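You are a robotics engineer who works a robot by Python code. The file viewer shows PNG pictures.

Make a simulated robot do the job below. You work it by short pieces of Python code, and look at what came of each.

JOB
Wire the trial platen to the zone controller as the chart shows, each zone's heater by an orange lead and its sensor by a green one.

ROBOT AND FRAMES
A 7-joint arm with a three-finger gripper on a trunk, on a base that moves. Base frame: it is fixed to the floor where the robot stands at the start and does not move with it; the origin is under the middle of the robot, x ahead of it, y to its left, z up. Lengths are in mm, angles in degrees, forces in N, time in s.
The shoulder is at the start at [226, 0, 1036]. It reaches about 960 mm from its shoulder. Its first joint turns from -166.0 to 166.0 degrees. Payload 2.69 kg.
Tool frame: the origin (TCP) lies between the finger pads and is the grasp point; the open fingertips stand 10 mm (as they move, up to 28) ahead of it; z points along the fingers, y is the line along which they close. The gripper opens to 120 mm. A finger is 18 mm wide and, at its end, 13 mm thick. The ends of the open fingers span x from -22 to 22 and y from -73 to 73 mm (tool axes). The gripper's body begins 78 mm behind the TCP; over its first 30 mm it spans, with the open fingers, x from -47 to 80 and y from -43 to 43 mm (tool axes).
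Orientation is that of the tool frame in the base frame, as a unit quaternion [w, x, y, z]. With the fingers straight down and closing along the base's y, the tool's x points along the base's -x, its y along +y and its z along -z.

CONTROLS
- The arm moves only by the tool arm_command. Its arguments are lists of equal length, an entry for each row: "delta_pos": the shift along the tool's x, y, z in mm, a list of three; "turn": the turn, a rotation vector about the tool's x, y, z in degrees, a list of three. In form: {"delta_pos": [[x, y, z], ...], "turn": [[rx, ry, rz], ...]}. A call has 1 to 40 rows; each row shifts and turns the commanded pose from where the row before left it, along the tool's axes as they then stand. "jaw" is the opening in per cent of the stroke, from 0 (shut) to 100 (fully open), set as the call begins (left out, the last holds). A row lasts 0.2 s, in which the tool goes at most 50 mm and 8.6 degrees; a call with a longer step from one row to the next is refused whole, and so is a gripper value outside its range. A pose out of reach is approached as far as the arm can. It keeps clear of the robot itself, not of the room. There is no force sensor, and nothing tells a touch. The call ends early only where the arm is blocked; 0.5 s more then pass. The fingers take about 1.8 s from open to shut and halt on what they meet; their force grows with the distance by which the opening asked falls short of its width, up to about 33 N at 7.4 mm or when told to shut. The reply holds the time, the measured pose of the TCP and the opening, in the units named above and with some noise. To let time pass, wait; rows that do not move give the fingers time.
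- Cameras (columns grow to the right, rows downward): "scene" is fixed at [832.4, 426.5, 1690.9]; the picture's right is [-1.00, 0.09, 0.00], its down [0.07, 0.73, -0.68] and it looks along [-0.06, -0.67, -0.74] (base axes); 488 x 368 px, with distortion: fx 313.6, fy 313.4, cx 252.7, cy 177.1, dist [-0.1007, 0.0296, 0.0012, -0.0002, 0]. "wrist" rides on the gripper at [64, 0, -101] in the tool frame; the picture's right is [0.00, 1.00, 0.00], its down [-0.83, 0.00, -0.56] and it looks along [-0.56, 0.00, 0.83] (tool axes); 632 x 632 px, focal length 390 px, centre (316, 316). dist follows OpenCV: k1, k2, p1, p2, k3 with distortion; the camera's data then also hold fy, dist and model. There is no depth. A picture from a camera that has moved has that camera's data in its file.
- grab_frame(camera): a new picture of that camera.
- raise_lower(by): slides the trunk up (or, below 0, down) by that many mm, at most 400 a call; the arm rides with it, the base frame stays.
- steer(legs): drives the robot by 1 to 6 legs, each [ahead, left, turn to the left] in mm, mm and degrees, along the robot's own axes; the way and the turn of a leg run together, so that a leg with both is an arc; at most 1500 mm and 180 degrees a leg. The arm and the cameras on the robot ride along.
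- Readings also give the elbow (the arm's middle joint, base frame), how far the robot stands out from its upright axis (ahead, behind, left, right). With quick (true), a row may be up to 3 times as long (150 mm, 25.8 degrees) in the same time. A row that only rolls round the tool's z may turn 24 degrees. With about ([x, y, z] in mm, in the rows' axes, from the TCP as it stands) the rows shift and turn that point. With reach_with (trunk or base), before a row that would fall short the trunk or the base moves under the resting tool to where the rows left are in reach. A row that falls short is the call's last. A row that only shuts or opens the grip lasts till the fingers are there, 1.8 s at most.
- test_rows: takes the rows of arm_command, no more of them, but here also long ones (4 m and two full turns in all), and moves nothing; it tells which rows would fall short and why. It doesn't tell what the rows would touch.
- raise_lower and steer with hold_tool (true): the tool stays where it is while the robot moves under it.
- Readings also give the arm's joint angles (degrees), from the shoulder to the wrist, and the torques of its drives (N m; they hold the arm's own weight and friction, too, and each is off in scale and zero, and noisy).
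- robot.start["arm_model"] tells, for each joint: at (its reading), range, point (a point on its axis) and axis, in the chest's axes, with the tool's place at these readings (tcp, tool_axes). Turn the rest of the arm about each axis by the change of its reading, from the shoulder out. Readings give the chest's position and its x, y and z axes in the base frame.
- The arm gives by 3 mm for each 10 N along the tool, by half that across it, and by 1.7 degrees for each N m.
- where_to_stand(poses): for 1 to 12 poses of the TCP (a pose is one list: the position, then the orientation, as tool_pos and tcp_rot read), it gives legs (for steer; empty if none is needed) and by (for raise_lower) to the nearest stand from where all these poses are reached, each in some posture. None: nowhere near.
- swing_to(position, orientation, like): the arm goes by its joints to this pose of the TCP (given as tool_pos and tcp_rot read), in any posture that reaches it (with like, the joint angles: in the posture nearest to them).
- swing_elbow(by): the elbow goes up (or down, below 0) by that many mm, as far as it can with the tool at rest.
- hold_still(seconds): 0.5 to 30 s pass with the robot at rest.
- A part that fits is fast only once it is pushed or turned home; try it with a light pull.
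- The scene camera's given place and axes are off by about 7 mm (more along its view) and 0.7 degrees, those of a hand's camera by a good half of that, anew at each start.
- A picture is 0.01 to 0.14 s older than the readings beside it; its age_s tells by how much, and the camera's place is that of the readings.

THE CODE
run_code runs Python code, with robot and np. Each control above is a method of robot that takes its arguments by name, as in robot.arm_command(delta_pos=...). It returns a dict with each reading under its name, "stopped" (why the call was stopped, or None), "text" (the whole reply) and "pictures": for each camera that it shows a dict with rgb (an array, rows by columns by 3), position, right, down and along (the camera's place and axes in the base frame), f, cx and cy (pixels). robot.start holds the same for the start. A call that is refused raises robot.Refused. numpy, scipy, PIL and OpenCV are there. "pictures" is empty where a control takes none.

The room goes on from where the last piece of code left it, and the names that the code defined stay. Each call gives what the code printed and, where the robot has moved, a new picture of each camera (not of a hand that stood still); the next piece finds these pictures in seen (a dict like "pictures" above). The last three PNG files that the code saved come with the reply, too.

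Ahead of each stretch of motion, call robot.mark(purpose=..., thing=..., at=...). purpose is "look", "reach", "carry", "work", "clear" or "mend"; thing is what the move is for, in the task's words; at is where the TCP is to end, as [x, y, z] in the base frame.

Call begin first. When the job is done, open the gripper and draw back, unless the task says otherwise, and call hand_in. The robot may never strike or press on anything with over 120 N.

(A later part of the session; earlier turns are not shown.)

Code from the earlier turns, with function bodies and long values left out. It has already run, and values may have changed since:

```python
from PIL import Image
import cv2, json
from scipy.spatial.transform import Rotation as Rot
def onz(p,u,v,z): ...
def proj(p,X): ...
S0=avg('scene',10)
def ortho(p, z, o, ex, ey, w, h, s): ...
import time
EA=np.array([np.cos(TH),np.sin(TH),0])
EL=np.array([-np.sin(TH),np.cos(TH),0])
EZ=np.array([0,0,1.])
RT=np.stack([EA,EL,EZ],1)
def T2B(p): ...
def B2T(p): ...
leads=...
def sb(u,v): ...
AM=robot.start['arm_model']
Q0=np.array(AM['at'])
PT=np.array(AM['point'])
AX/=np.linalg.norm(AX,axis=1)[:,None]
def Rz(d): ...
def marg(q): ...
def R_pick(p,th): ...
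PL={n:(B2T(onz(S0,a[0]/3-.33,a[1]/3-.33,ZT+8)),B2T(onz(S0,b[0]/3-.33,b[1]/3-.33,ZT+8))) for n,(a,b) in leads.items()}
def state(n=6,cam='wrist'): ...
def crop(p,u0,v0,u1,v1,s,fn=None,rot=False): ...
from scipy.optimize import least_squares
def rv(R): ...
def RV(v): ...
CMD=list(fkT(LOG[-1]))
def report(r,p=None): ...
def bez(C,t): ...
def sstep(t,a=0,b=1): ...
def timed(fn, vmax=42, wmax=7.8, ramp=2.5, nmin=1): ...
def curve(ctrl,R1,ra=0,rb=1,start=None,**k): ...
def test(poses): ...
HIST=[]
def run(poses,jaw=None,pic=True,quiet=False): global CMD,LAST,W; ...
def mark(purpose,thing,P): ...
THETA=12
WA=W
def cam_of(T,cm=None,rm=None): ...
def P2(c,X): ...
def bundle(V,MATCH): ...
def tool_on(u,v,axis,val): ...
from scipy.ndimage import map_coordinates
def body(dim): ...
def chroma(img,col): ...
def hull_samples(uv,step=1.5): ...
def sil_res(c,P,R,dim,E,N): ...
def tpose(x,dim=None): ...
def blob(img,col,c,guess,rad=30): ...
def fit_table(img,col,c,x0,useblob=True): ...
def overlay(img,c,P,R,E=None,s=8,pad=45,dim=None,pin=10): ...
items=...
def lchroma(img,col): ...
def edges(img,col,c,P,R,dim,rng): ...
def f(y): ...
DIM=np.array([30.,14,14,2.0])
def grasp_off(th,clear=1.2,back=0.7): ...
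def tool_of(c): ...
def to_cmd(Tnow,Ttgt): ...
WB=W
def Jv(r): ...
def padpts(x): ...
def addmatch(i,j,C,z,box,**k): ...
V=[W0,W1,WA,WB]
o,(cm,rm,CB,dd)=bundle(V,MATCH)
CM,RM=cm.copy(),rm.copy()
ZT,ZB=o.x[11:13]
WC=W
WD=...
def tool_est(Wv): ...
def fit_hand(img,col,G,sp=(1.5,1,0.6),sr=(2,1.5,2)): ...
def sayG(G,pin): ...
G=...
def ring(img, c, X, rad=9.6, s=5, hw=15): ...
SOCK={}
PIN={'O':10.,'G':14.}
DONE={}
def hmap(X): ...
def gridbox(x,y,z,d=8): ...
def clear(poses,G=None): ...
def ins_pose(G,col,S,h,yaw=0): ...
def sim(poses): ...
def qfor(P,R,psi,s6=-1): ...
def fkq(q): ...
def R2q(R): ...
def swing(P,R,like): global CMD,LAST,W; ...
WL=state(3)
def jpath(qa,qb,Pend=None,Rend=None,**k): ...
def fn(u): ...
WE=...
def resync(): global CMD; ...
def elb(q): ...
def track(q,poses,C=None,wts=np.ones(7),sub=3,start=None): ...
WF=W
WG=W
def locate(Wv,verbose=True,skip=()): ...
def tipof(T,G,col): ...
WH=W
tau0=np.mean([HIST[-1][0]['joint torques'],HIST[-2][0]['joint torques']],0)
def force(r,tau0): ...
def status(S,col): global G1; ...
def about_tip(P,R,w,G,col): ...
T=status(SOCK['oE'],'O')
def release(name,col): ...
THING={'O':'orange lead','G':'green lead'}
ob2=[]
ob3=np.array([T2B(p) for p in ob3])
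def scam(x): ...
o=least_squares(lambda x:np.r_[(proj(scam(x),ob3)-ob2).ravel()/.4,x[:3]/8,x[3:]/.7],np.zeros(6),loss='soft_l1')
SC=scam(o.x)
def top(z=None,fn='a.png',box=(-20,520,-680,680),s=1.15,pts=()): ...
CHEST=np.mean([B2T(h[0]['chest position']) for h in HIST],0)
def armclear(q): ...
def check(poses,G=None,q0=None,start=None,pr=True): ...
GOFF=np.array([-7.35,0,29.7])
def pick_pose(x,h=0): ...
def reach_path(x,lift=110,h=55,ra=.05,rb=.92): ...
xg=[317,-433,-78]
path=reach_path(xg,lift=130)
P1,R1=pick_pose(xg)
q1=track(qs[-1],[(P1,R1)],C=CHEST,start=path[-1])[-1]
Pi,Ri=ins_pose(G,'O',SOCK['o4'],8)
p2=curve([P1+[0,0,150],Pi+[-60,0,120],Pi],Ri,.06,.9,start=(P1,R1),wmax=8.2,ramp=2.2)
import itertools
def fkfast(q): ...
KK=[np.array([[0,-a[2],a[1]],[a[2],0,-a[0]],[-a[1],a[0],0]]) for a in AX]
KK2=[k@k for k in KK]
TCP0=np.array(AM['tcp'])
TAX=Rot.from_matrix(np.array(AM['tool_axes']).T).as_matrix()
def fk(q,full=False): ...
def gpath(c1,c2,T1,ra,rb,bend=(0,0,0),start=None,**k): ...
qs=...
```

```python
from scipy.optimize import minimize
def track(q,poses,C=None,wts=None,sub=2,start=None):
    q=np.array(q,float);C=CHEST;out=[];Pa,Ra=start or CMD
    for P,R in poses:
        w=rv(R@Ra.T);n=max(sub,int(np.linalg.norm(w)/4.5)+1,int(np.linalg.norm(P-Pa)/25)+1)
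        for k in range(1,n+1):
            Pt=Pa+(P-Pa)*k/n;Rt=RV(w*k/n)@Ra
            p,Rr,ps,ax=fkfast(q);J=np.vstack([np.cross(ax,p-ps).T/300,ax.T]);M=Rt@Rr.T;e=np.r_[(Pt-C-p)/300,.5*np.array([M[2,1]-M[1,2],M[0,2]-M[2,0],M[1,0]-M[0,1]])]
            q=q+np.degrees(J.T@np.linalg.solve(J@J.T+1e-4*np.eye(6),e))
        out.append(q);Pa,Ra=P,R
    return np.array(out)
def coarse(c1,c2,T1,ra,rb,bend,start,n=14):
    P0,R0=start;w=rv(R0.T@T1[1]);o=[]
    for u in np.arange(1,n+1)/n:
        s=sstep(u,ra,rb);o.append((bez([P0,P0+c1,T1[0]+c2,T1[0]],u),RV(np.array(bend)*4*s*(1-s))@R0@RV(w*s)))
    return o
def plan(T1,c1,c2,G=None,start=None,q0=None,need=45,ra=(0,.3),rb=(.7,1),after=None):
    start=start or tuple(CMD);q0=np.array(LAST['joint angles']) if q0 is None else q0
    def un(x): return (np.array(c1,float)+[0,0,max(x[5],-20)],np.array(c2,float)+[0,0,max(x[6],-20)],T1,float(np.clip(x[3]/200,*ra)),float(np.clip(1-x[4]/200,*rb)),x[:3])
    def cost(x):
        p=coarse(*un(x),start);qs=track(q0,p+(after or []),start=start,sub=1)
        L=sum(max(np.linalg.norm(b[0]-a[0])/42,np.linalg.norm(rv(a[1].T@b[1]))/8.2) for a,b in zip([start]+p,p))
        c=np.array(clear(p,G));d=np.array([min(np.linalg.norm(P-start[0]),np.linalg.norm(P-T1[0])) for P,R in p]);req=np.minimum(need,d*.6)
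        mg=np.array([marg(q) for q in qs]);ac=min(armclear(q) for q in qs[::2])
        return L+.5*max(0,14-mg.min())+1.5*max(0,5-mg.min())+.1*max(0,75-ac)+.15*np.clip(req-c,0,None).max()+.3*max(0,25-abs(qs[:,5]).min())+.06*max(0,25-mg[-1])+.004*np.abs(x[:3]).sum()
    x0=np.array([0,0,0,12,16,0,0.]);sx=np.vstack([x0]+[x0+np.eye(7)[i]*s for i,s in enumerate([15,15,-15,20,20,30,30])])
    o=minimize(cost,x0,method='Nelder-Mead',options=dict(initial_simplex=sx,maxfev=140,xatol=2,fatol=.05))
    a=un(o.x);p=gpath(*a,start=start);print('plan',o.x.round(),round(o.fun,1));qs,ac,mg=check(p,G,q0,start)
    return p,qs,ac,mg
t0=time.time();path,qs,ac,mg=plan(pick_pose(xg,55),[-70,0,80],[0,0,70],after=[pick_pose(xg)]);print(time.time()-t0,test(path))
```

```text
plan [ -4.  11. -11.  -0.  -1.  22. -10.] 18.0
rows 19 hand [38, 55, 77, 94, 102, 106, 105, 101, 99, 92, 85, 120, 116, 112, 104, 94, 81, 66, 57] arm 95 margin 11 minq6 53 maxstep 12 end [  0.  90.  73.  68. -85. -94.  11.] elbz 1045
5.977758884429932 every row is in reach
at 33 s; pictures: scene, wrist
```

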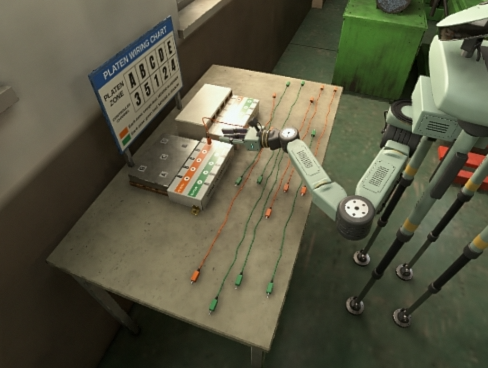

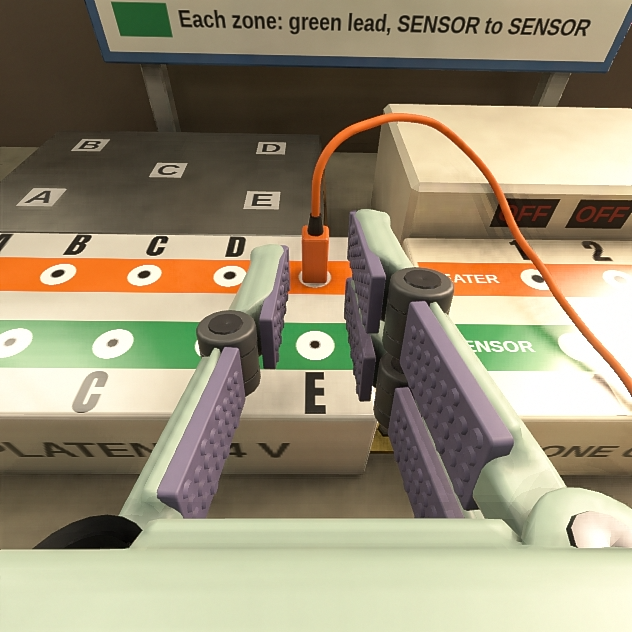

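```python
CAX=RT.T@np.array([[0.9094,-0.4159,0],[0.4159,0.9094,0],[0,0,1]]).T
def fkT(r):
    p,R=fk(np.array(r['joint angles']));return CHEST+CAX@p,Rot.from_matrix(CAX@R).as_matrix()
def see_plug(Wv,col,xg,useblob=True):
    T=tool_est(Wv);c=cam_of(T);x,E,N,res=fit_table(Wv['rgb'],col,c,xg,useblob)
    # also let the height go free, as the outline's size tells the distance
    f=lambda y:np.r_[(sil_res(c,tpose(y)[0]+[0,0,y[3]],Rz(y[2]),DIM,E,N)+.05)/.35,y[3]/.6]
    o=least_squares(f,np.r_[x,0],loss='soft_l1');y=o.x;Pp=tpose(y)[0]+[0,0,y[3]];Rp=Rz(y[2])
    Gt=((Pp-T[0])@T[1],T[1].T@Rp)
    print('  plug at',y,'n',len(E),'rms %.2f'%(o.fun[:-1].std()*.35),'in tool',Gt[0],'yaw %.1f'%np.degrees(np.arcsin(Gt[1][1,0])))
    return dict(T=T,x=y[:3],P=Pp,R=Rp,G=Gt,E=E,c=c,rms=o.fun[:-1].std()*.35,n=len(E))
def grasp_cmd(sp,dy=0):
    R=R_pick(sp['R'][:,0],12);return to_cmd(sp['T'],(sp['P']-R@(GOFF+[0,dy,0]),R))
mark('reach','orange lead',pick_pose(xg)[0]);run(path)
sp=see_plug(W,'O',xg)
Image.fromarray(overlay(W['rgb'],sp['c'],sp['P'],sp['R'],sp['E'],s=6,pad=80)).save('a.png')
r=robot.hold_still(seconds=0.5);W2=state(3);W2['r']=r;report(r,W2);see_plug(W2,'O',sp['x']);
```

```text
t 36.8 stop None w 21.1 cmd [ 314.22 -419.93  908.05] q [-0.1, 92.5, 76.7, 66.9, -89.4, -91.4, 11.0] chestz 1036.7
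   pos [ 1.02 -0.28  1.95] [-0.08 -0.03  0.09] | fk [ 0.98 -1.8   1.7 ] [-0.03 -0.   -0.12] | cam [-0.75 -0.09  2.55] [-0.03  0.16  0.14]
  plug at [ 316.   -432.57  -77.97    3.04] n 99 rms 0.40 in tool [ 5.86 -1.25 81.96] yaw 0.0
t 37.3 stop None w 21.1 cmd [ 314.22 -419.93  908.05] q [-0.2, 92.5, 76.7, 67.0, -89.4, -91.4, 11.0] chestz 1036.7
   pos [ 0.89 -0.23  2.15] [-0.08 -0.04 -0.07] | fk [ 1.12 -1.15  1.75] [-0.03 -0.02 -0.12] | cam [-0.95 -0.1   2.69] [-0.05  0.13  0.06]
  plug at [ 316.11 -432.64  -78.02    1.95] n 95 rms 0.33 in tool [ 5.61 -1.3  83.21] yaw 0.0
at 37 s; pictures: scene, wrist, a.png
```

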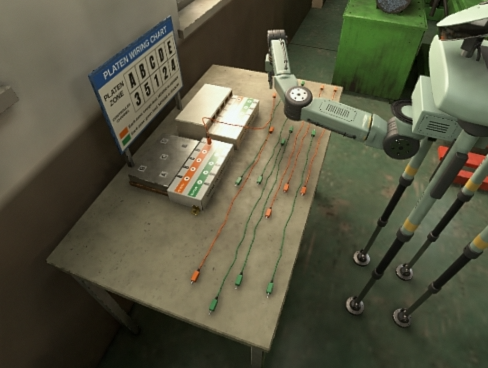

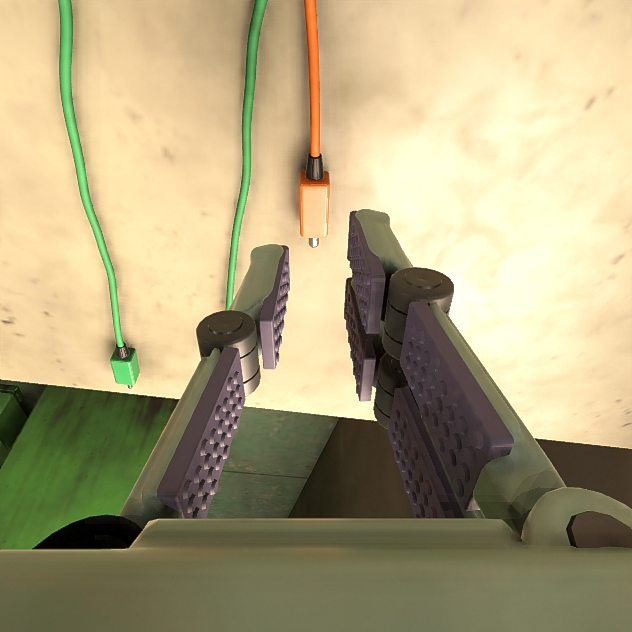

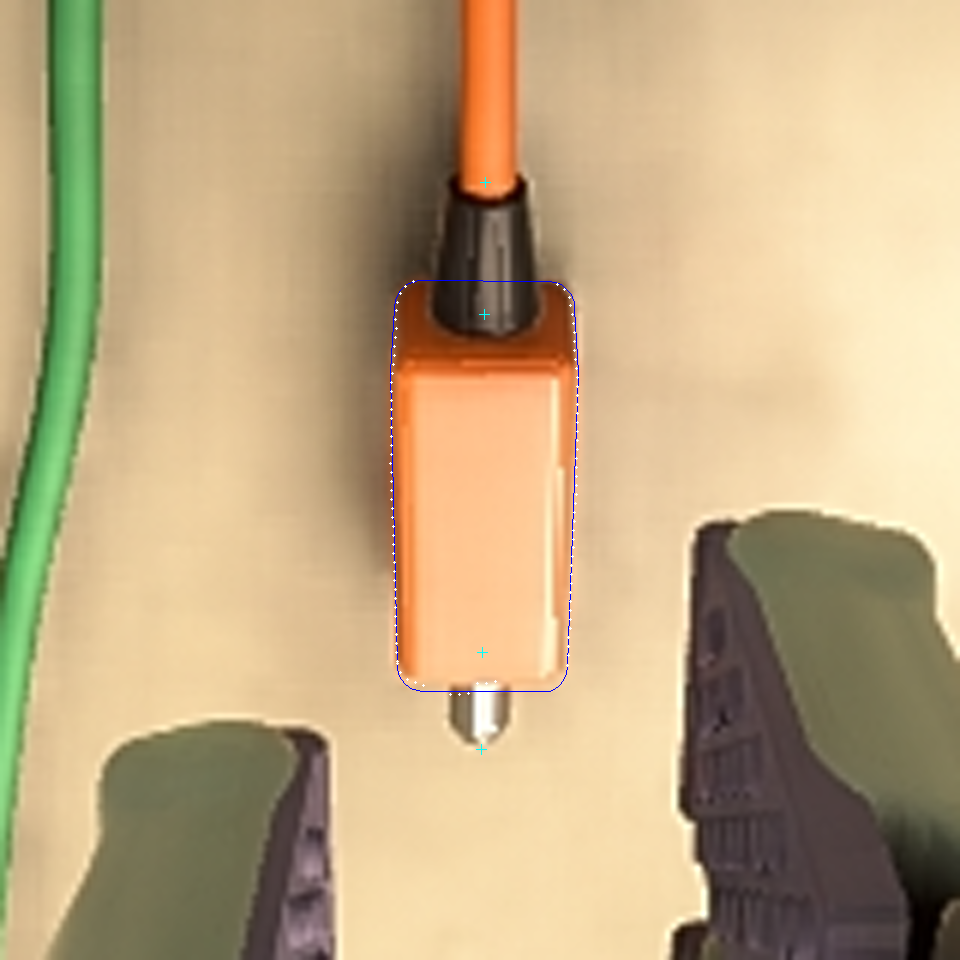

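```python
edges0=edges
def edges(img,col,c,P,R,dim,rng):
    E,N=edges0(img,col,c,P,R,dim,rng)
    if rng>2.6 or len(E)==0: return E,N
    Y=img.astype(np.float32)@np.array([.299,.587,.114],np.float32);t=np.arange(-2.5,2.51,.125);Q=E[:,None]+N[:,None]*t[None,:,None]
    pr=map_coordinates(Y,[Q[...,1],Q[...,0]],order=1,mode='nearest');g=pr[:,8:]-pr[:,:-8];tt=t[4:-4];oE=[];oN=[]
    for k in range(len(E)):
        a=np.abs(g[k])*(abs(tt)<1.3);j=a.argmax()
        if a[j]<14 or abs(tt[j])>1.2: continue
        w=np.clip(g[k]*np.sign(g[k,j])-.5*a[j],0,None)*(abs(tt-tt[j])<1.1);oE.append(E[k]+N[k]*(w@tt/w.sum()));oN.append(N[k])
    return (np.array(oE),np.array(oN)) if len(oE)>.45*len(E) else (E,N)
def see_plug(Wv,col,xg,useblob=True,sz=.12,pr=True):
    T=tool_est(Wv);c=cam_of(T);x,E,N,res=fit_table(Wv['rgb'],col,c,xg,useblob);out=[]
    for s_ in (5,sz):
        f=lambda y:np.r_[sil_res(c,tpose(y)[0]+[0,0,y[3]],Rz(y[2]),DIM,E,N)/.3,np.full(25,y[3]/s_/5)]
        o=least_squares(f,np.r_[x,0],loss='soft_l1');out.append(o.x[3])
    y=o.x;Pp=tpose(y)[0]+[0,0,y[3]];Rp=Rz(y[2]);Gt=((Pp-T[0])@T[1],T[1].T@Rp);rms=o.fun[:-25].std()*.3
    if pr: print('  plug at',y,'free dz %.1f'%out[0],'n',len(E),'rms %.2f'%rms,'in tool',Gt[0],'yaw %.1f'%np.degrees(np.arcsin(Gt[1][1,0])))
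    return dict(T=T,x=y[:3],P=Pp,R=Rp,G=Gt,E=E,c=c,rms=rms,n=len(E),dz=out[0])
for w in (WA,WB,WC): see_plug(w,'O',[289,302,92])
sp=see_plug(W2,'O',sp['x']);sp=see_plug(W,'O',sp['x'])
Image.fromarray(overlay(W['rgb'],sp['c'],sp['P'],sp['R'],sp['E'],s=9,pad=55)).save('a.png')
for w in (WD,WL,WE,WF,WG,WH): sayG(fit_hand(w['rgb'],'O',G)[0],10)
```

```text
plug at [289.22 301.36  91.57  -0.13] free dz -3.1 n 67 rms 0.49 in tool [ 4.7  -4.   94.96] yaw 1.6
  plug at [289.74 300.8   91.91  -0.44] free dz -1.1 n 112 rms 0.41 in tool [-4.08  1.75 27.61] yaw -0.4
  plug at [289.65 301.91  91.84  -0.12] free dz -0.4 n 110 rms 0.36 in tool [-5.96  1.06 29.39] yaw -0.4
  plug at [ 316.32 -433.74  -78.77   -0.13] free dz -1.7 n 77 rms 0.24 in tool [ 4.95 -1.31 85.48] yaw -0.7
  plug at [ 316.26 -433.97  -78.59   -0.06] free dz -0.7 n 74 rms 0.22 in tool [ 5.1  -1.29 85.28] yaw -0.6
  plug [-7.02 -0.23 30.16] pitch 11.33 yaw -0.88 roll 1.23 tip [-31.53  -0.62  35.07]
  plug [-7.98 -0.21 31.6 ] pitch 11.99 yaw -0.85 roll 0.21 tip [-32.43  -0.58  36.79]
  plug [-7.34 -0.08 30.76] pitch 11.54 yaw -0.03 roll -0.54 tip [-31.84  -0.09  35.76]
  plug [-7.34 -0.03 30.7 ] pitch 12.30 yaw 0.17 roll -1.15 tip [-31.77   0.05  36.03]
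  plug [-7.18 -0.09 30.53] pitch 11.49 yaw -0.54 roll 0.19 tip [-31.67  -0.33  35.51]
  plug [-7.14 -0.1  30.42] pitch 11.82 yaw -0.41 roll -0.02 tip [-31.61  -0.28  35.54]
at 37 s; pictures: a.png
```

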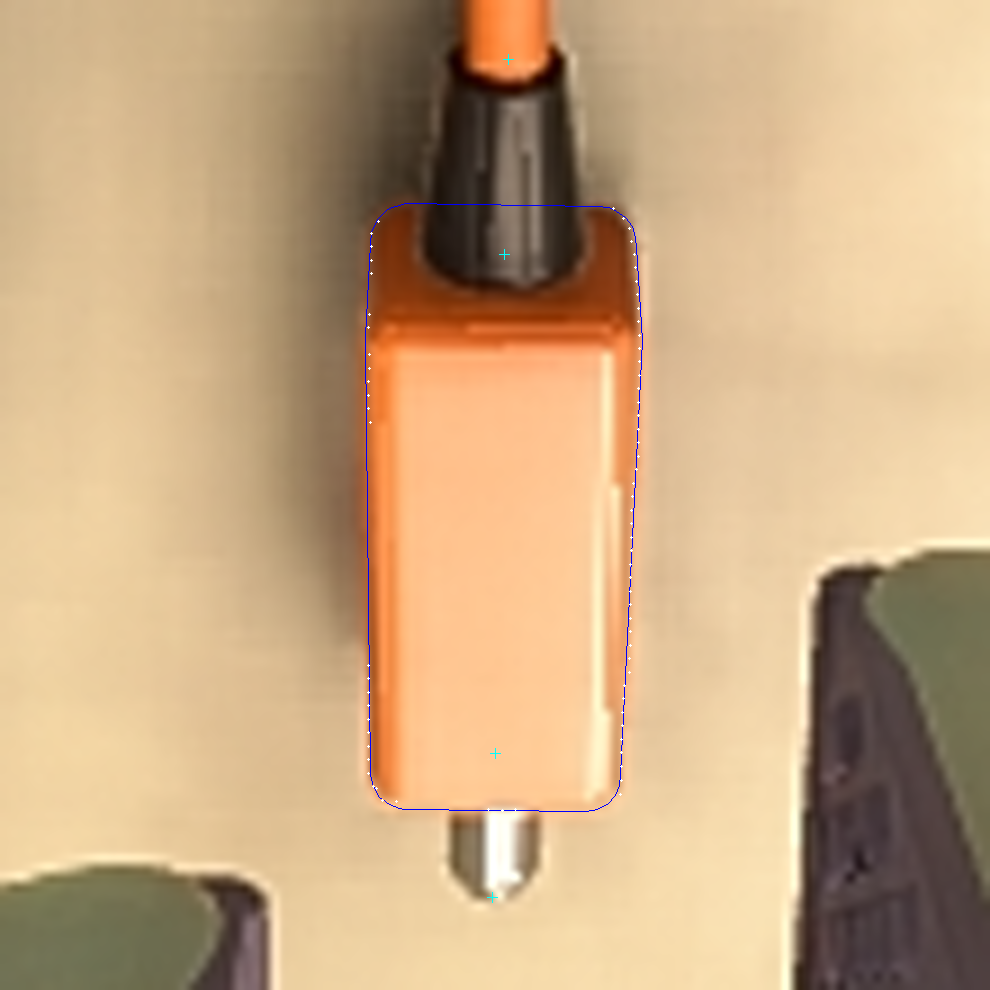

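```python
edges1=edges;CHEST[2]=1036.8
see1=see_plug
def see_plug(Wv,col,xg,useblob=True,sz=.12):
    global edges
    o=[]
    for e in (edges0,edges1):
        edges=e
        try: o.append(see1(Wv,col,xg,useblob,sz,False))
        except Exception as ex: print('fit failed',ex)
    edges=edges0;s=min(o,key=lambda s:s['rms'])
    print('  plug at',s['x'],'free dz',[round(float(a['dz']),1) for a in o],'n',s['n'],'rms',[round(float(a['rms']),2) for a in o],'in tool',s['G'][0],'yaw %.1f'%np.degrees(np.arcsin(s['G'][1][1,0])))
    return s
def descend(sp,col,dy=0,jaw=None):
    Pc,Rc=grasp_cmd(sp,dy);mark('reach',THING[col],Pc)
    run(curve([Pc+[0,0,25],Pc],Rc,0,.6,vmax=22,ramp=1.8),jaw=jaw)
    s=see_plug(W,col,sp['x'],False,.4);print('  off',s['G'][0]-GOFF,LAST['joint torques'],LAST['trunk travel left (down, up)'])
    Image.fromarray(overlay(W['rgb'],s['c'],s['P'],s['R'],s['E'],s=5,pad=80)).save('a.png');return s
sp=see_plug(W,'O',sp['x'])
s2=descend(sp,'O')
```

```text
plug at [ 316.35 -434.4   -78.64] free dz [3.7, 0.0] n 71 rms [0.32, 0.24] in tool [ 4.81 -1.28 85.99] yaw -0.7
t 38.4 stop None w 21.1 cmd [ 313.03 -420.04  850.47] q [-1.5, 87.5, 79.5, 70.0, -86.2, -87.2, 10.7] chestz 1038.2
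   pos [-0.49 -0.51  1.83] [-0.06  0.03  0.  ] | fk [-0.64 -1.1  -0.72] [-0.02 -0.   -0.03] | cam [-1.37 -0.27  3.47] [-0.08  0.11  0.31]
  plug at [ 316.34 -434.17  -78.37] free dz [-2.0, -2.5] n 118 rms [0.21, 0.53] in tool [-7.87  1.35 29.4 ] yaw 0.2
  off [-0.52  1.35 -0.3 ] [0.33, 18.54, -9.0, 1.26, -0.07, 0.62, -0.07] [-613.0, 0.0]
at 38 s; pictures: scene, wrist, a.png
```

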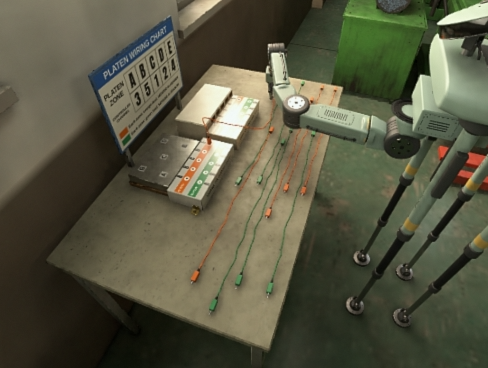

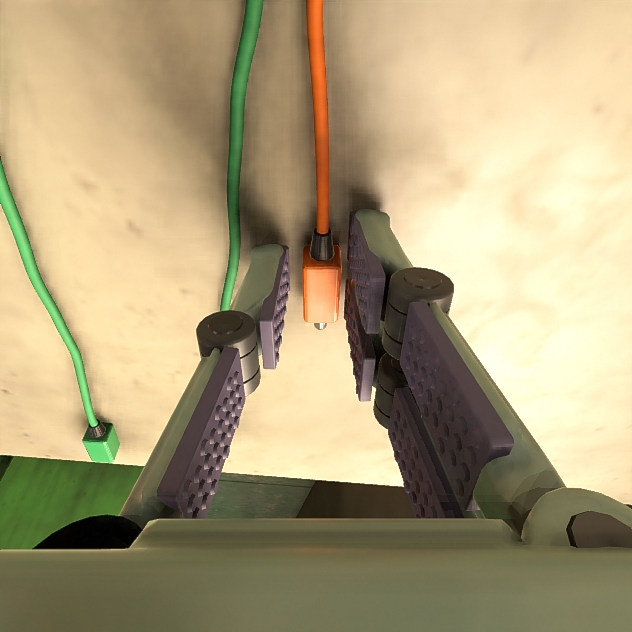

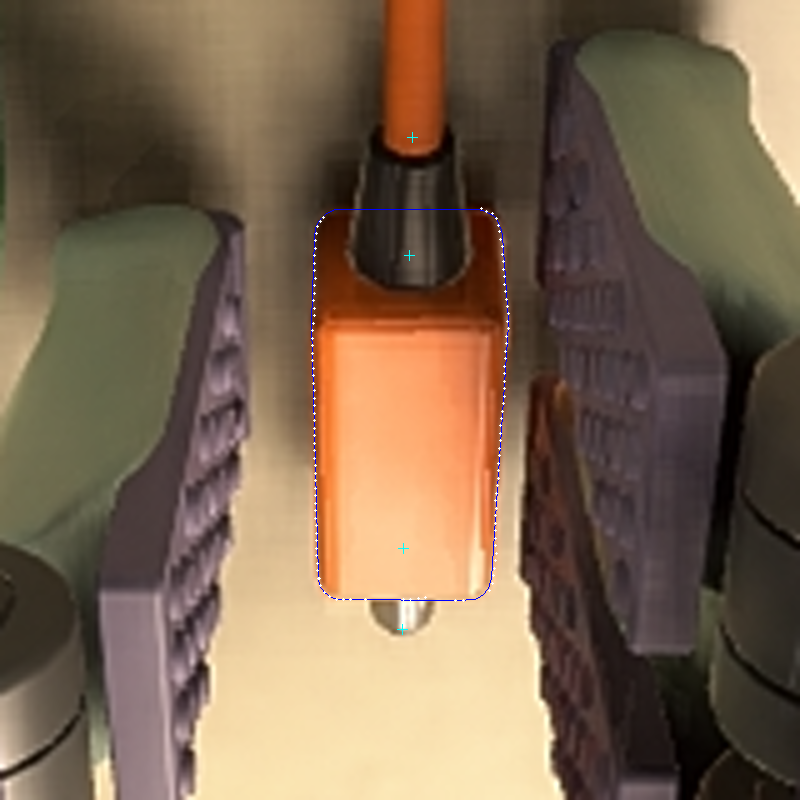

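```python
def close(s,col,corr=None):
    global G,WG0
    if corr is not None:
        P=CMD[0]+CMD[1]@np.array(corr,float);mark('reach',THING[col],P);run([(P,CMD[1])],quiet=True);s=see_plug(W,col,s['x'],False,.5)
    Wb=W;run([tuple(CMD)],jaw=0,quiet=True);WG0=W
    p=s['G'][1][:,0].copy();p[1]=0;p/=np.linalg.norm(p);up=np.array([-p[2],0,p[0]]);Gp=(s['G'][0]*[1,0,1],np.stack([p,np.cross(up,p),up],1))
    G,dx,E,sd=fit_hand(W['rgb'],col,Gp,sp=(1.5,.15,.2),sr=(.4,.3,.15));print('  width',LAST['gripper_width'],'dx',dx,'sd %.2f'%sd);sayG(G,PIN[col])
    Gf,dx,E,sd=fit_hand(W['rgb'],col,Gp,sp=(3,1,3),sr=(2,3,3));sayG(Gf,PIN[col])
    print('  back %.1f'%((G[0]+15*G[1][:,0]-[-22,0,28.3])@G[1][:,0]))
    Image.fromarray(np.hstack([crop(Wb,258,215,378,335,6),overlay(W['rgb'],(CM,RM),*G,E,s=6,pad=60,pin=PIN[col])])).save('a.png')
close(s2,'O',[-1.0,1.0,0.5])
Pi,Ri=ins_pose(G,'O',SOCK['o4'],9)
path,qs,ac,mg=plan((Pi,Ri),[0,0,140],[-50,0,100],G,ra=(.05,.3),rb=(.7,.95));print(test(path))
```

```text
plug at [ 316.78 -434.66  -78.36] free dz [-2.3, -3.2] n 123 rms [0.19, 0.5] in tool [-7.77  1.06 29.18] yaw 0.3
  width 13.7 dx [-0.31 -0.02  0.59  0.17 -0.65 -0.02] sd 0.33
  plug [-7.59 -0.02 28.53] pitch 11.29 yaw -0.02 roll -0.17 tip [-32.1   -0.03  33.43]
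  plug [-7.6  -0.   28.65] pitch 10.35 yaw -0.01 roll -0.40 tip [-32.2   -0.01  33.14]
  back 0.9
plan [ -3.  11. -13.   7.   9.  -1. -20.] 18.0
rows 20 hand [7, 35, 61, 75, 84, 91, 97, 101, 104, 65, 63, 56, 52, 46, 45, 42, 38, 30, 12, 5] arm 71 margin 14 minq6 78 maxstep 10 end [-26. 107. 112. 114. -15. -78.  65.] elbz 1131
every row is in reach
at 40 s; pictures: scene, wrist, a.png
```

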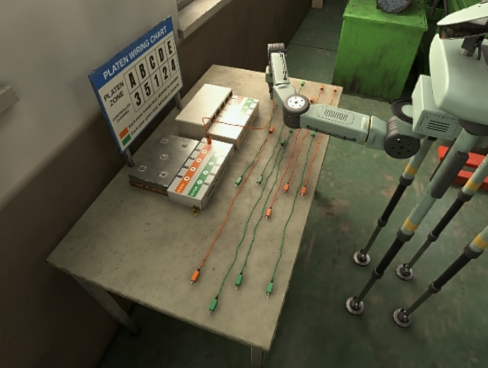

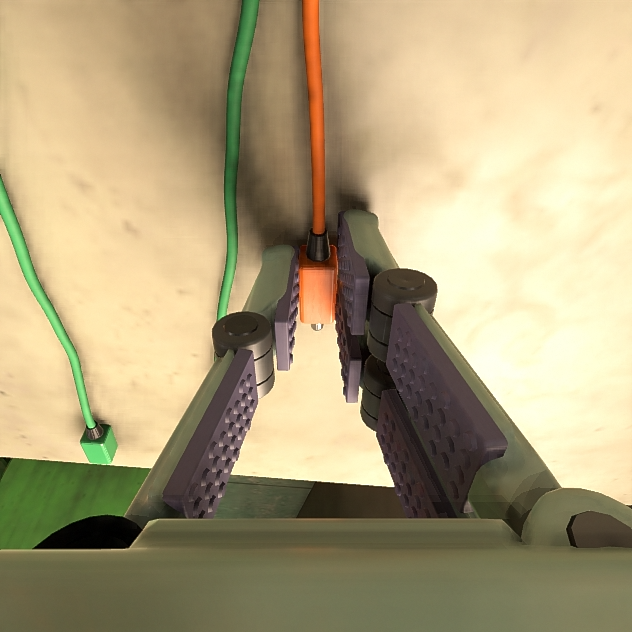

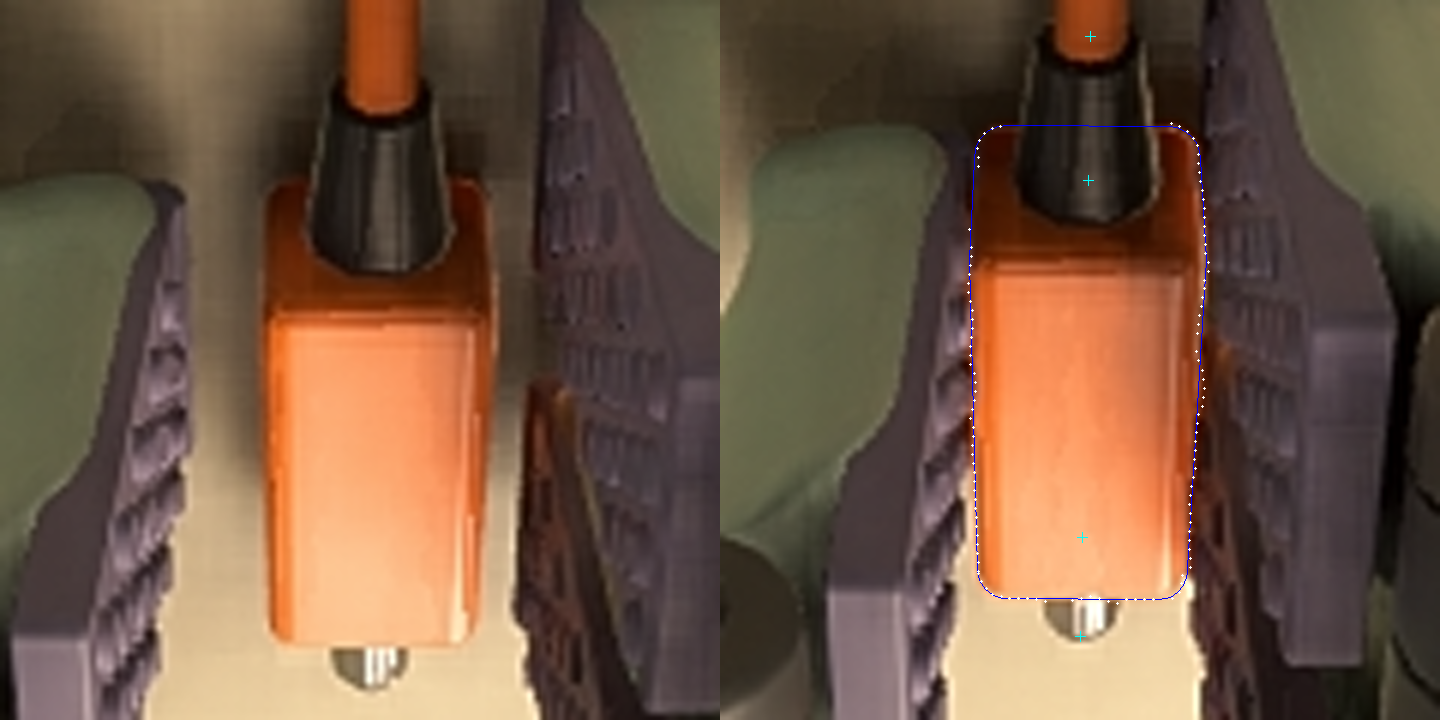

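```python
def hover(name,col):
    global T,G
    T,ob=locate(W);G1,dx,E,sd=fit_hand(W['rgb'],col,G,sp=(3,1,3),sr=(2,3,3));sayG(G1,PIN[col]);sayG(G,PIN[col])
    e=tipof(T,G,col)-SOCK[name];print('  tip-socket',e,'axis',T[1]@G[1][:,0],'sd %.2f'%sd)
    im=overlay(W['rgb'],(CM,RM),*G,E,s=6,pad=60,pin=PIN[col]);b=crop(W,258,245,378,365,6)
    c=cam_of(T)
    for an in np.radians(np.arange(0,360,20)):
        u,v=P2(c,SOCK[name]+9*np.array([np.cos(an),np.sin(an),0]))[0];cv2.circle(b,(int((u-258+.5)*6),int((v-245+.5)*6)),2,(0,0,255),-1)
    Image.fromarray(np.hstack([im,b])).save('a.png');return e,G1
mark('carry','orange lead',Pi);run(path);e,G1=hover('o4','O')
```

```text
t 44.4 stop None w 13.7 cmd [ 411.87 -221.87  925.71] q [-27.5, 104.7, 110.2, 113.5, -13.5, -78.3, 67.3] chestz 1034.9
   pos [1.31 0.81 0.19] [-0.03 -0.01 -0.01] | fk [1.54 1.16 1.36] [-0.16 -0.02  0.02] | cam [0.54 0.72 2.32] [-0.33  0.02  0.12]
  locate [-1.69  1.07 -1.42 -0.01  0.04 -0.01] [('o2', 90, 9.12), ('o4', 70, 9.11), ('g2', 90, 9.1), ('g4', 90, 9.1)] res [ 0.05  0.08  0.1   0.09 -0.04 -0.02 -0.06 -0.02]
  plug [-7.58  0.04 27.  ] pitch -4.95 yaw 0.14 roll -0.84 tip [-32.48   0.1   24.84]
  plug [-7.59 -0.02 28.53] pitch 11.29 yaw -0.02 roll -0.17 tip [-32.1   -0.03  33.43]
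  tip-socket [-0.37  1.99  8.89] axis [-0. -0. -1.] sd 0.57
at 44 s; pictures: scene, wrist, a.png
```

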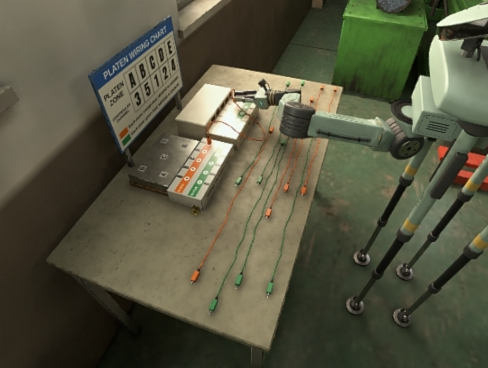

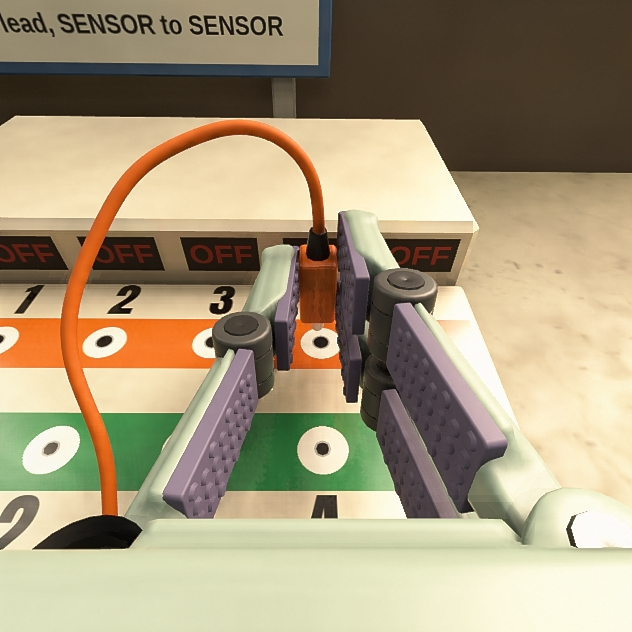

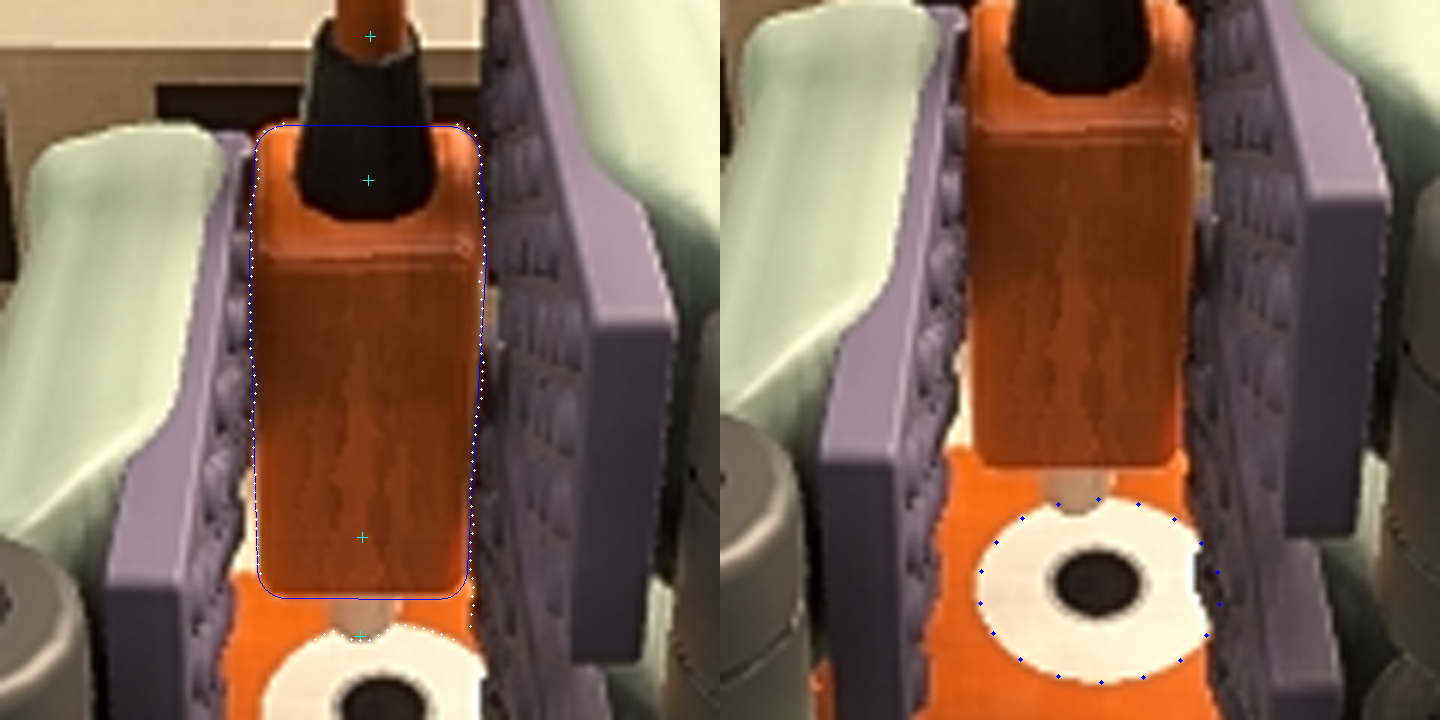

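```python
def marks_v(img,G):
    c=(CM,RM);Y=img.astype(np.float32);out=[]
    for X,ch,sg in((G[0]+G[1]@[-15,0,4.1],None,1),(G[0]+G[1]@[14.4,0,6.4],'b',1)):
        u,v=P2(c,X)[0];t=np.arange(-6,6.01,.125);im=Y.max(2) if ch is None else Y@np.array([.299,.587,.114],np.float32)
        pr=np.mean([map_coordinates(im,[v+t,np.full_like(t,u+du)],order=1) for du in(-2,-1,0,1,2)],0);g=pr[8:]-pr[:-8];tt=t[4:-4]
        g=g if ch is None else abs(g);j=g.argmax();w=np.clip(g-.5*g[j],0,None)*(abs(tt-tt[j])<1.3);out.append(w@tt/w.sum())
    return np.array(out)
def stat(name,col):
    global T
    T,ob=locate(W,False);e=tipof(T,G,col)-SOCK[name];Fo=force(LAST,tau0)
    print('  tip-socket',e,'rings',len(ob),'F',Fo,'slip px',marks_v(W['rgb'],G)-marks_v(WG0['rgb'],G),'axis',T[1]@G[1][:,0]);return e,Fo
def enter(name,col,depth=4):
    global tau0,PZ,RZ
    tau0=np.array(LAST['joint torques']);R=CMD[1];p=T[1]@G[1][:,0];w=np.degrees(np.cross(p,-EZ));R=RV(w)@R
    Tt=(None,RV(w)@T[1]);Pt=SOCK[name]-Tt[1]@(G[0]+G[1][:,0]*(15+PIN[col]));PZ=CMD[0]+Pt-T[0];RZ=R;h=CMD[0][2]-PZ[2]
    mark('work',THING[col],PZ-[0,0,PIN[col]])
    run([(PZ+[0,0,z],R) for z in (h*.62,h*.25,-depth*.3,-depth)],quiet=True)
    return stat(name,col)
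def home(name,col,e,over=9.5):
    global PZ
    z0=CMD[0][2]-PZ[2];z1=-PIN[col]-over;n=int(np.ceil((z0-z1)/4.2))
    run([about_tip(PZ+[0,0,z0+(z1-z0)*u],RZ,[0,1.4*u,0],G,col) for u in np.arange(1,n+1)/n],quiet=True)
    return stat(name,col)
def pull(name,col,up=2.6):
    P=PZ+[0,0,-PIN[col]+up];run([((CMD[0]+P)/2,RZ),(P,RZ)],quiet=True);return stat(name,col)
def press(name,col):
    e,Fo=enter(name,col)
    if e[2]>-1.2 or np.hypot(*e[:2])>1.6: print('NOT ENTERED');return False
    e1,Fo=home(name,col,e)
    if e1[2]>-PIN[col]+.7: print('NOT HOME');return False
    e2,Fo=pull(name,col);crop(W,258,215,378,335,6,'a.png')
    ok=abs(e2[2]-e1[2])<.6 and Fo[2]<-1.2;print('HOLDS' if ok else 'CHECK');return ok
print(marks_v(W['rgb'],G),marks_v(WG0['rgb'],G))
ok=press('o4','O')
```

```text
[-0.12 -0.82] [0.95 5.32]
  tip-socket [-0.12  0.06 -2.18] rings 4 F [1.14 2.37 2.21] slip px [-1.07 -5.18] axis [ 0. -0. -1.]
  tip-socket [ -0.01   0.09 -10.04] rings 4 F [-0.16  3.33 14.06] slip px [-1.05 -0.12] axis [ 0.  0. -1.]
  tip-socket [ -0.03   0.09 -10.02] rings 4 F [ 3.96  1.95 -5.66] slip px [-1.05 -0.04] axis [-0.  0. -1.]
HOLDS
at 47 s; pictures: scene, wrist, a.png
```

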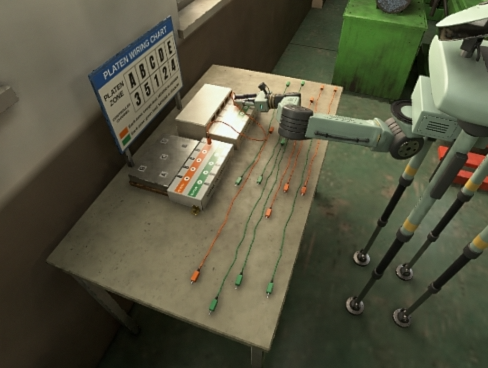

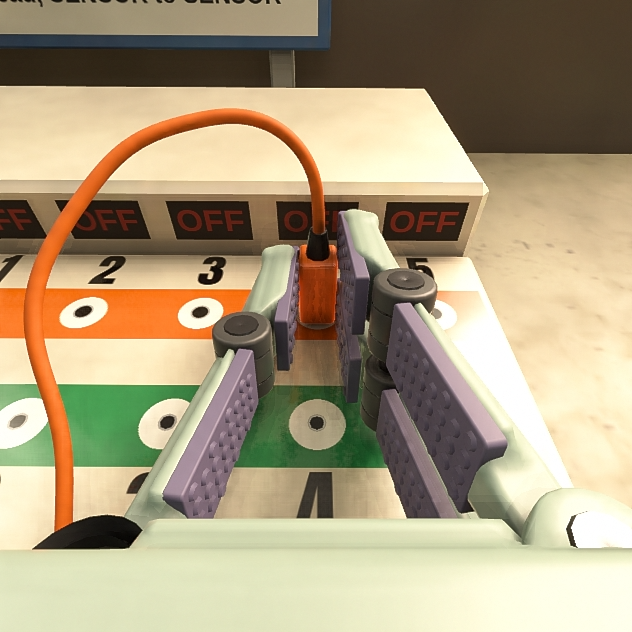

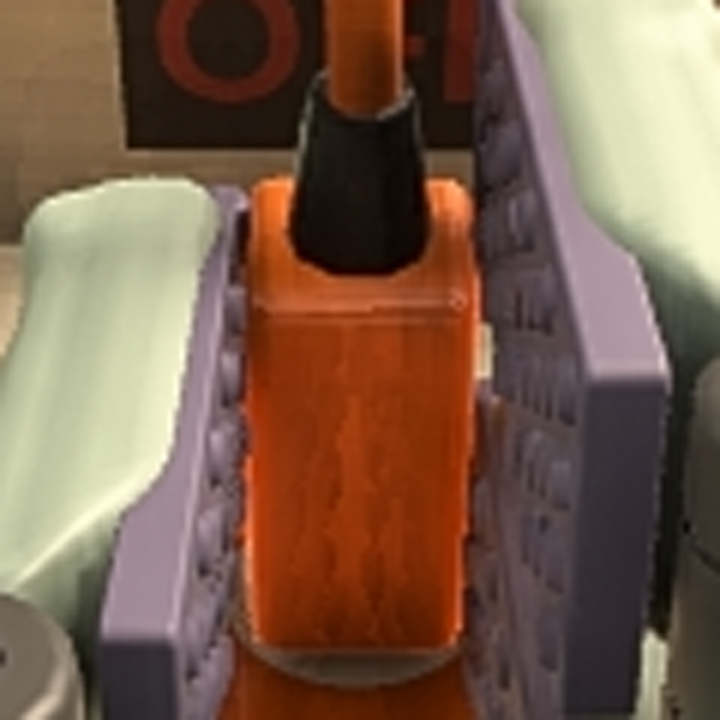

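```python
release('o4','O')
Sn=top();crop(Sn,150,70,330,240,7,'b.png')
```

```text
t 49.2 stop None w 21.1 cmd [ 357.22 -223.98  937.41] q [-28.7, 106.9, 108.3, 123.5, -15.6, -86.4, 66.2] chestz 1035.5
   pos [-0.95  0.94  0.09] [ 0.1   0.17 -0.06] | fk [-0.94  0.59  1.93] [ 0.08  0.04 -0.01] | cam [-2.67  1.5   0.86] [-0.19  0.09  0.08]
at 49 s; pictures: scene, wrist, a.png, b.png
```

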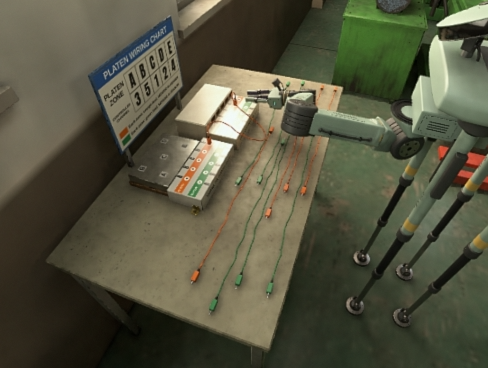

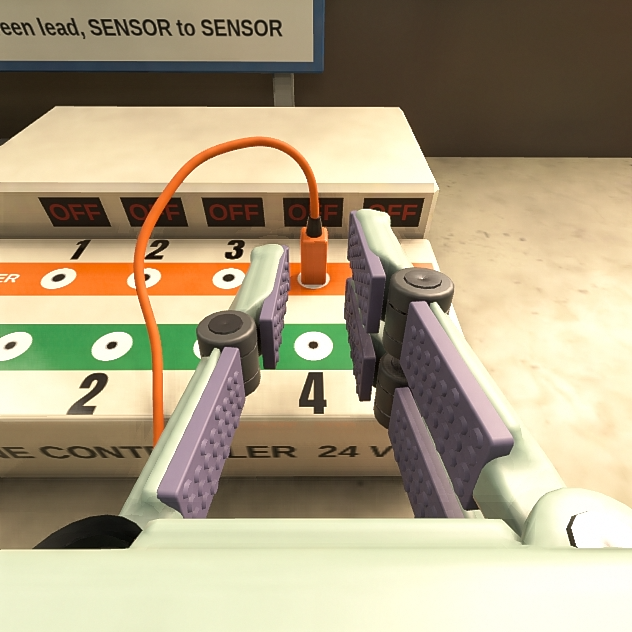

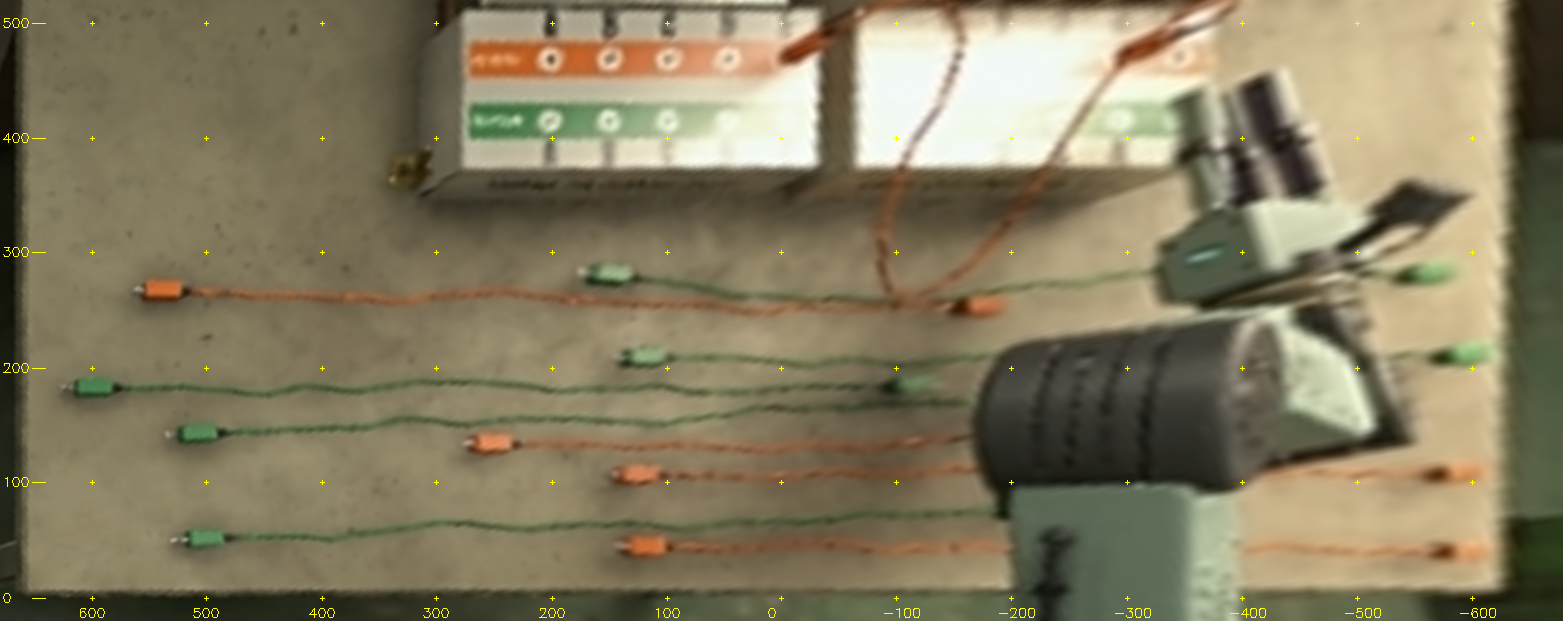

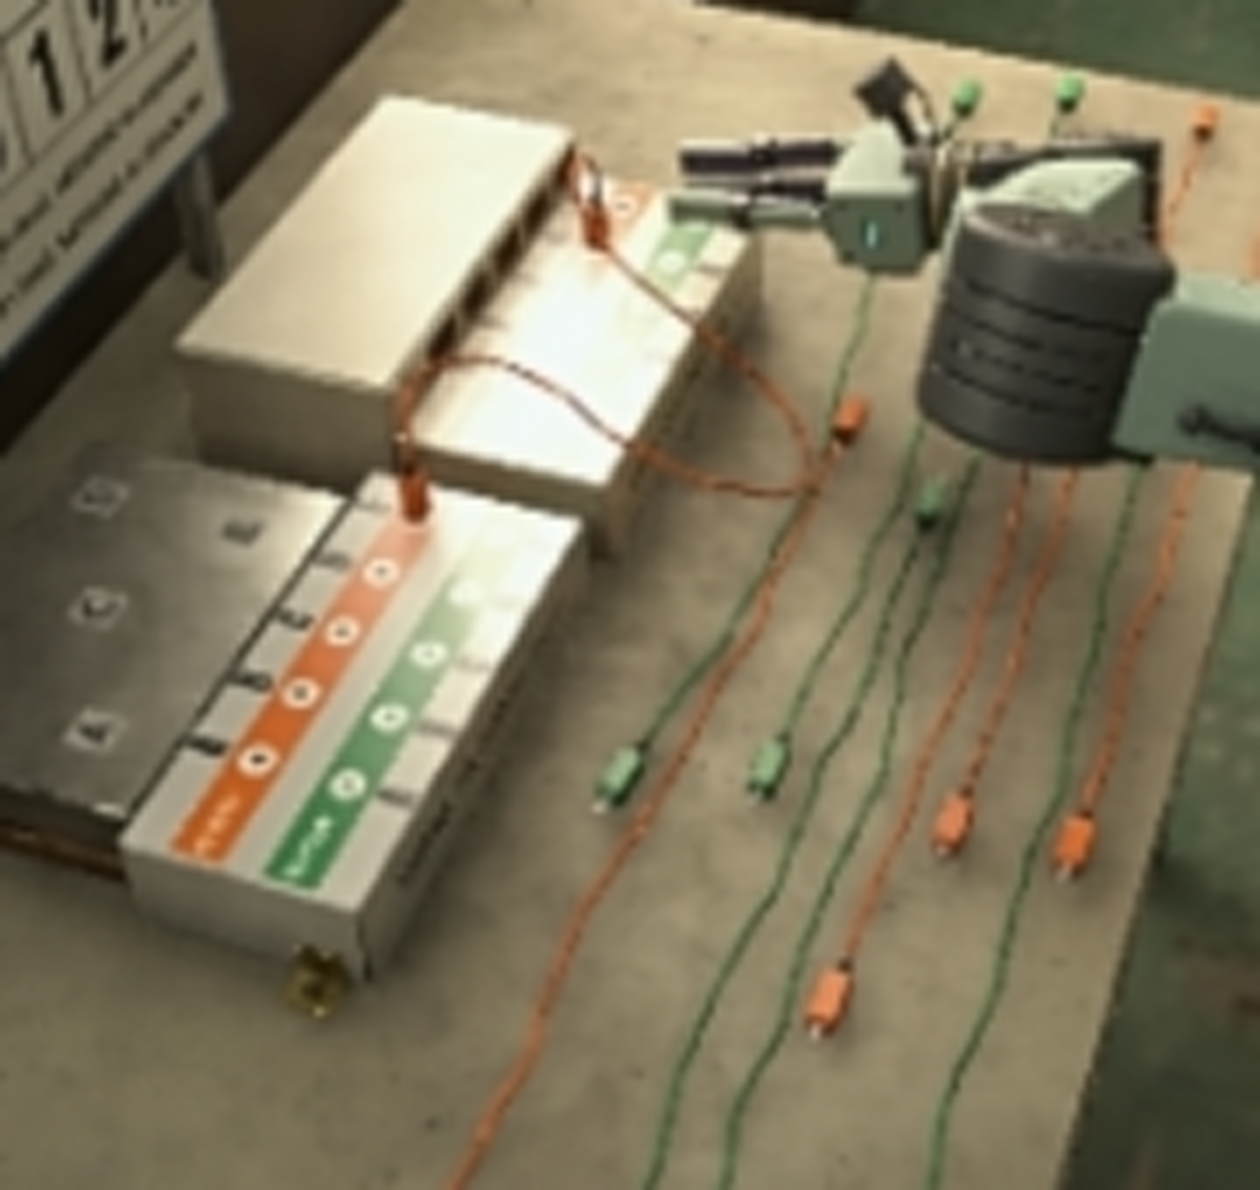

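```python
def set_grasp(th,clear,back=0.95):
    global THETA,GOFF
    THETA=th;GOFF=grasp_off(th,clear,back)[0];print('grasp',th,GOFF)
def pick_pose(x,h=0):
    Pp,Rp=tpose(x);R=R_pick(Rp[:,0],THETA);return Pp-R@GOFF+[0,0,h],R
def grasp_cmd(sp,dy=0):
    R=R_pick(sp['R'][:,0],THETA);return to_cmd(sp['T'],(sp['P']-R@(GOFF+[0,dy,0]),R))
set_grasp(12,2.2);set_grasp(7,4.6)
xg=[280,152,90]
path,qs,ac,mg=plan(pick_pose(xg,50),[-80,0,90],[0,0,80],after=[pick_pose(xg)],need=70);print(test(path));print(qs.round())
```

```text
grasp 12 [-7.35  0.   29.63]
grasp 7 [-7.69  0.   29.53]
plan [  1. -40. -41.  33. -21.   9.  -7.] 28.3
rows 25 hand [38, 58, 111, 127, 124, 119, 114, 110, 108, 108, 112, 115, 120, 118, 113, 107, 102, 98, 93, 89, 85, 78, 71, 62, 54] arm 62 margin 6 minq6 7 maxstep 33 end [-64. 114.  97.  96.  73.  84.  61.] elbz 1181
every row is in reach
[[-29. 107. 108. 124. -16. -87.  66.]
 [-32. 110. 105. 129. -18. -88.  67.]
 [-40. 113. 103. 135. -17. -85.  67.]
 [-49. 115. 104. 139.  -8. -75.  67.]
 [-56. 116. 106. 141.   3. -65.  67.]
 [-63. 116. 107. 141.  15. -55.  67.]
 [-69. 114. 108. 139.  27. -44.  66.]
 [-75. 112. 107. 136.  39. -34.  64.]
 [-80. 106. 104. 133.  53. -22.  61.]
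 [-85.  97.  99. 130.  69.  -7.  56.]
 [-88.  69.  84. 127.  74.  26.  71.]
 [-87.  71.  81. 124.  72.  32.  77.]
 [-88.  73.  79. 122.  71.  37.  83.]
 [-89.  76.  79. 122.  72.  41.  85.]
 [-90.  82.  79. 122.  75.  43.  84.]
 [-90.  88.  79. 122.  78.  45.  80.]
 [-89.  94.  80. 121.  81.  48.  75.]
 [-88.  99.  80. 120.  82.  52.  70.]
 [-86. 104.  82. 118.  82.  57.  67.]
 [-82. 108.  83. 115.  80.  62.  64.]
 [-79. 112.  86. 111.  78.  68.  63.]
 [-74. 114.  89. 106.  76.  74.  62.]
 [-69. 115.  93. 101.  74.  80.  61.]
 [-65. 115.  96.  97.  72.  84.  61.]
 [-64. 114.  97.  96.  73.  84.  61.]]
at 49 s; pictures: scene, wrist
```

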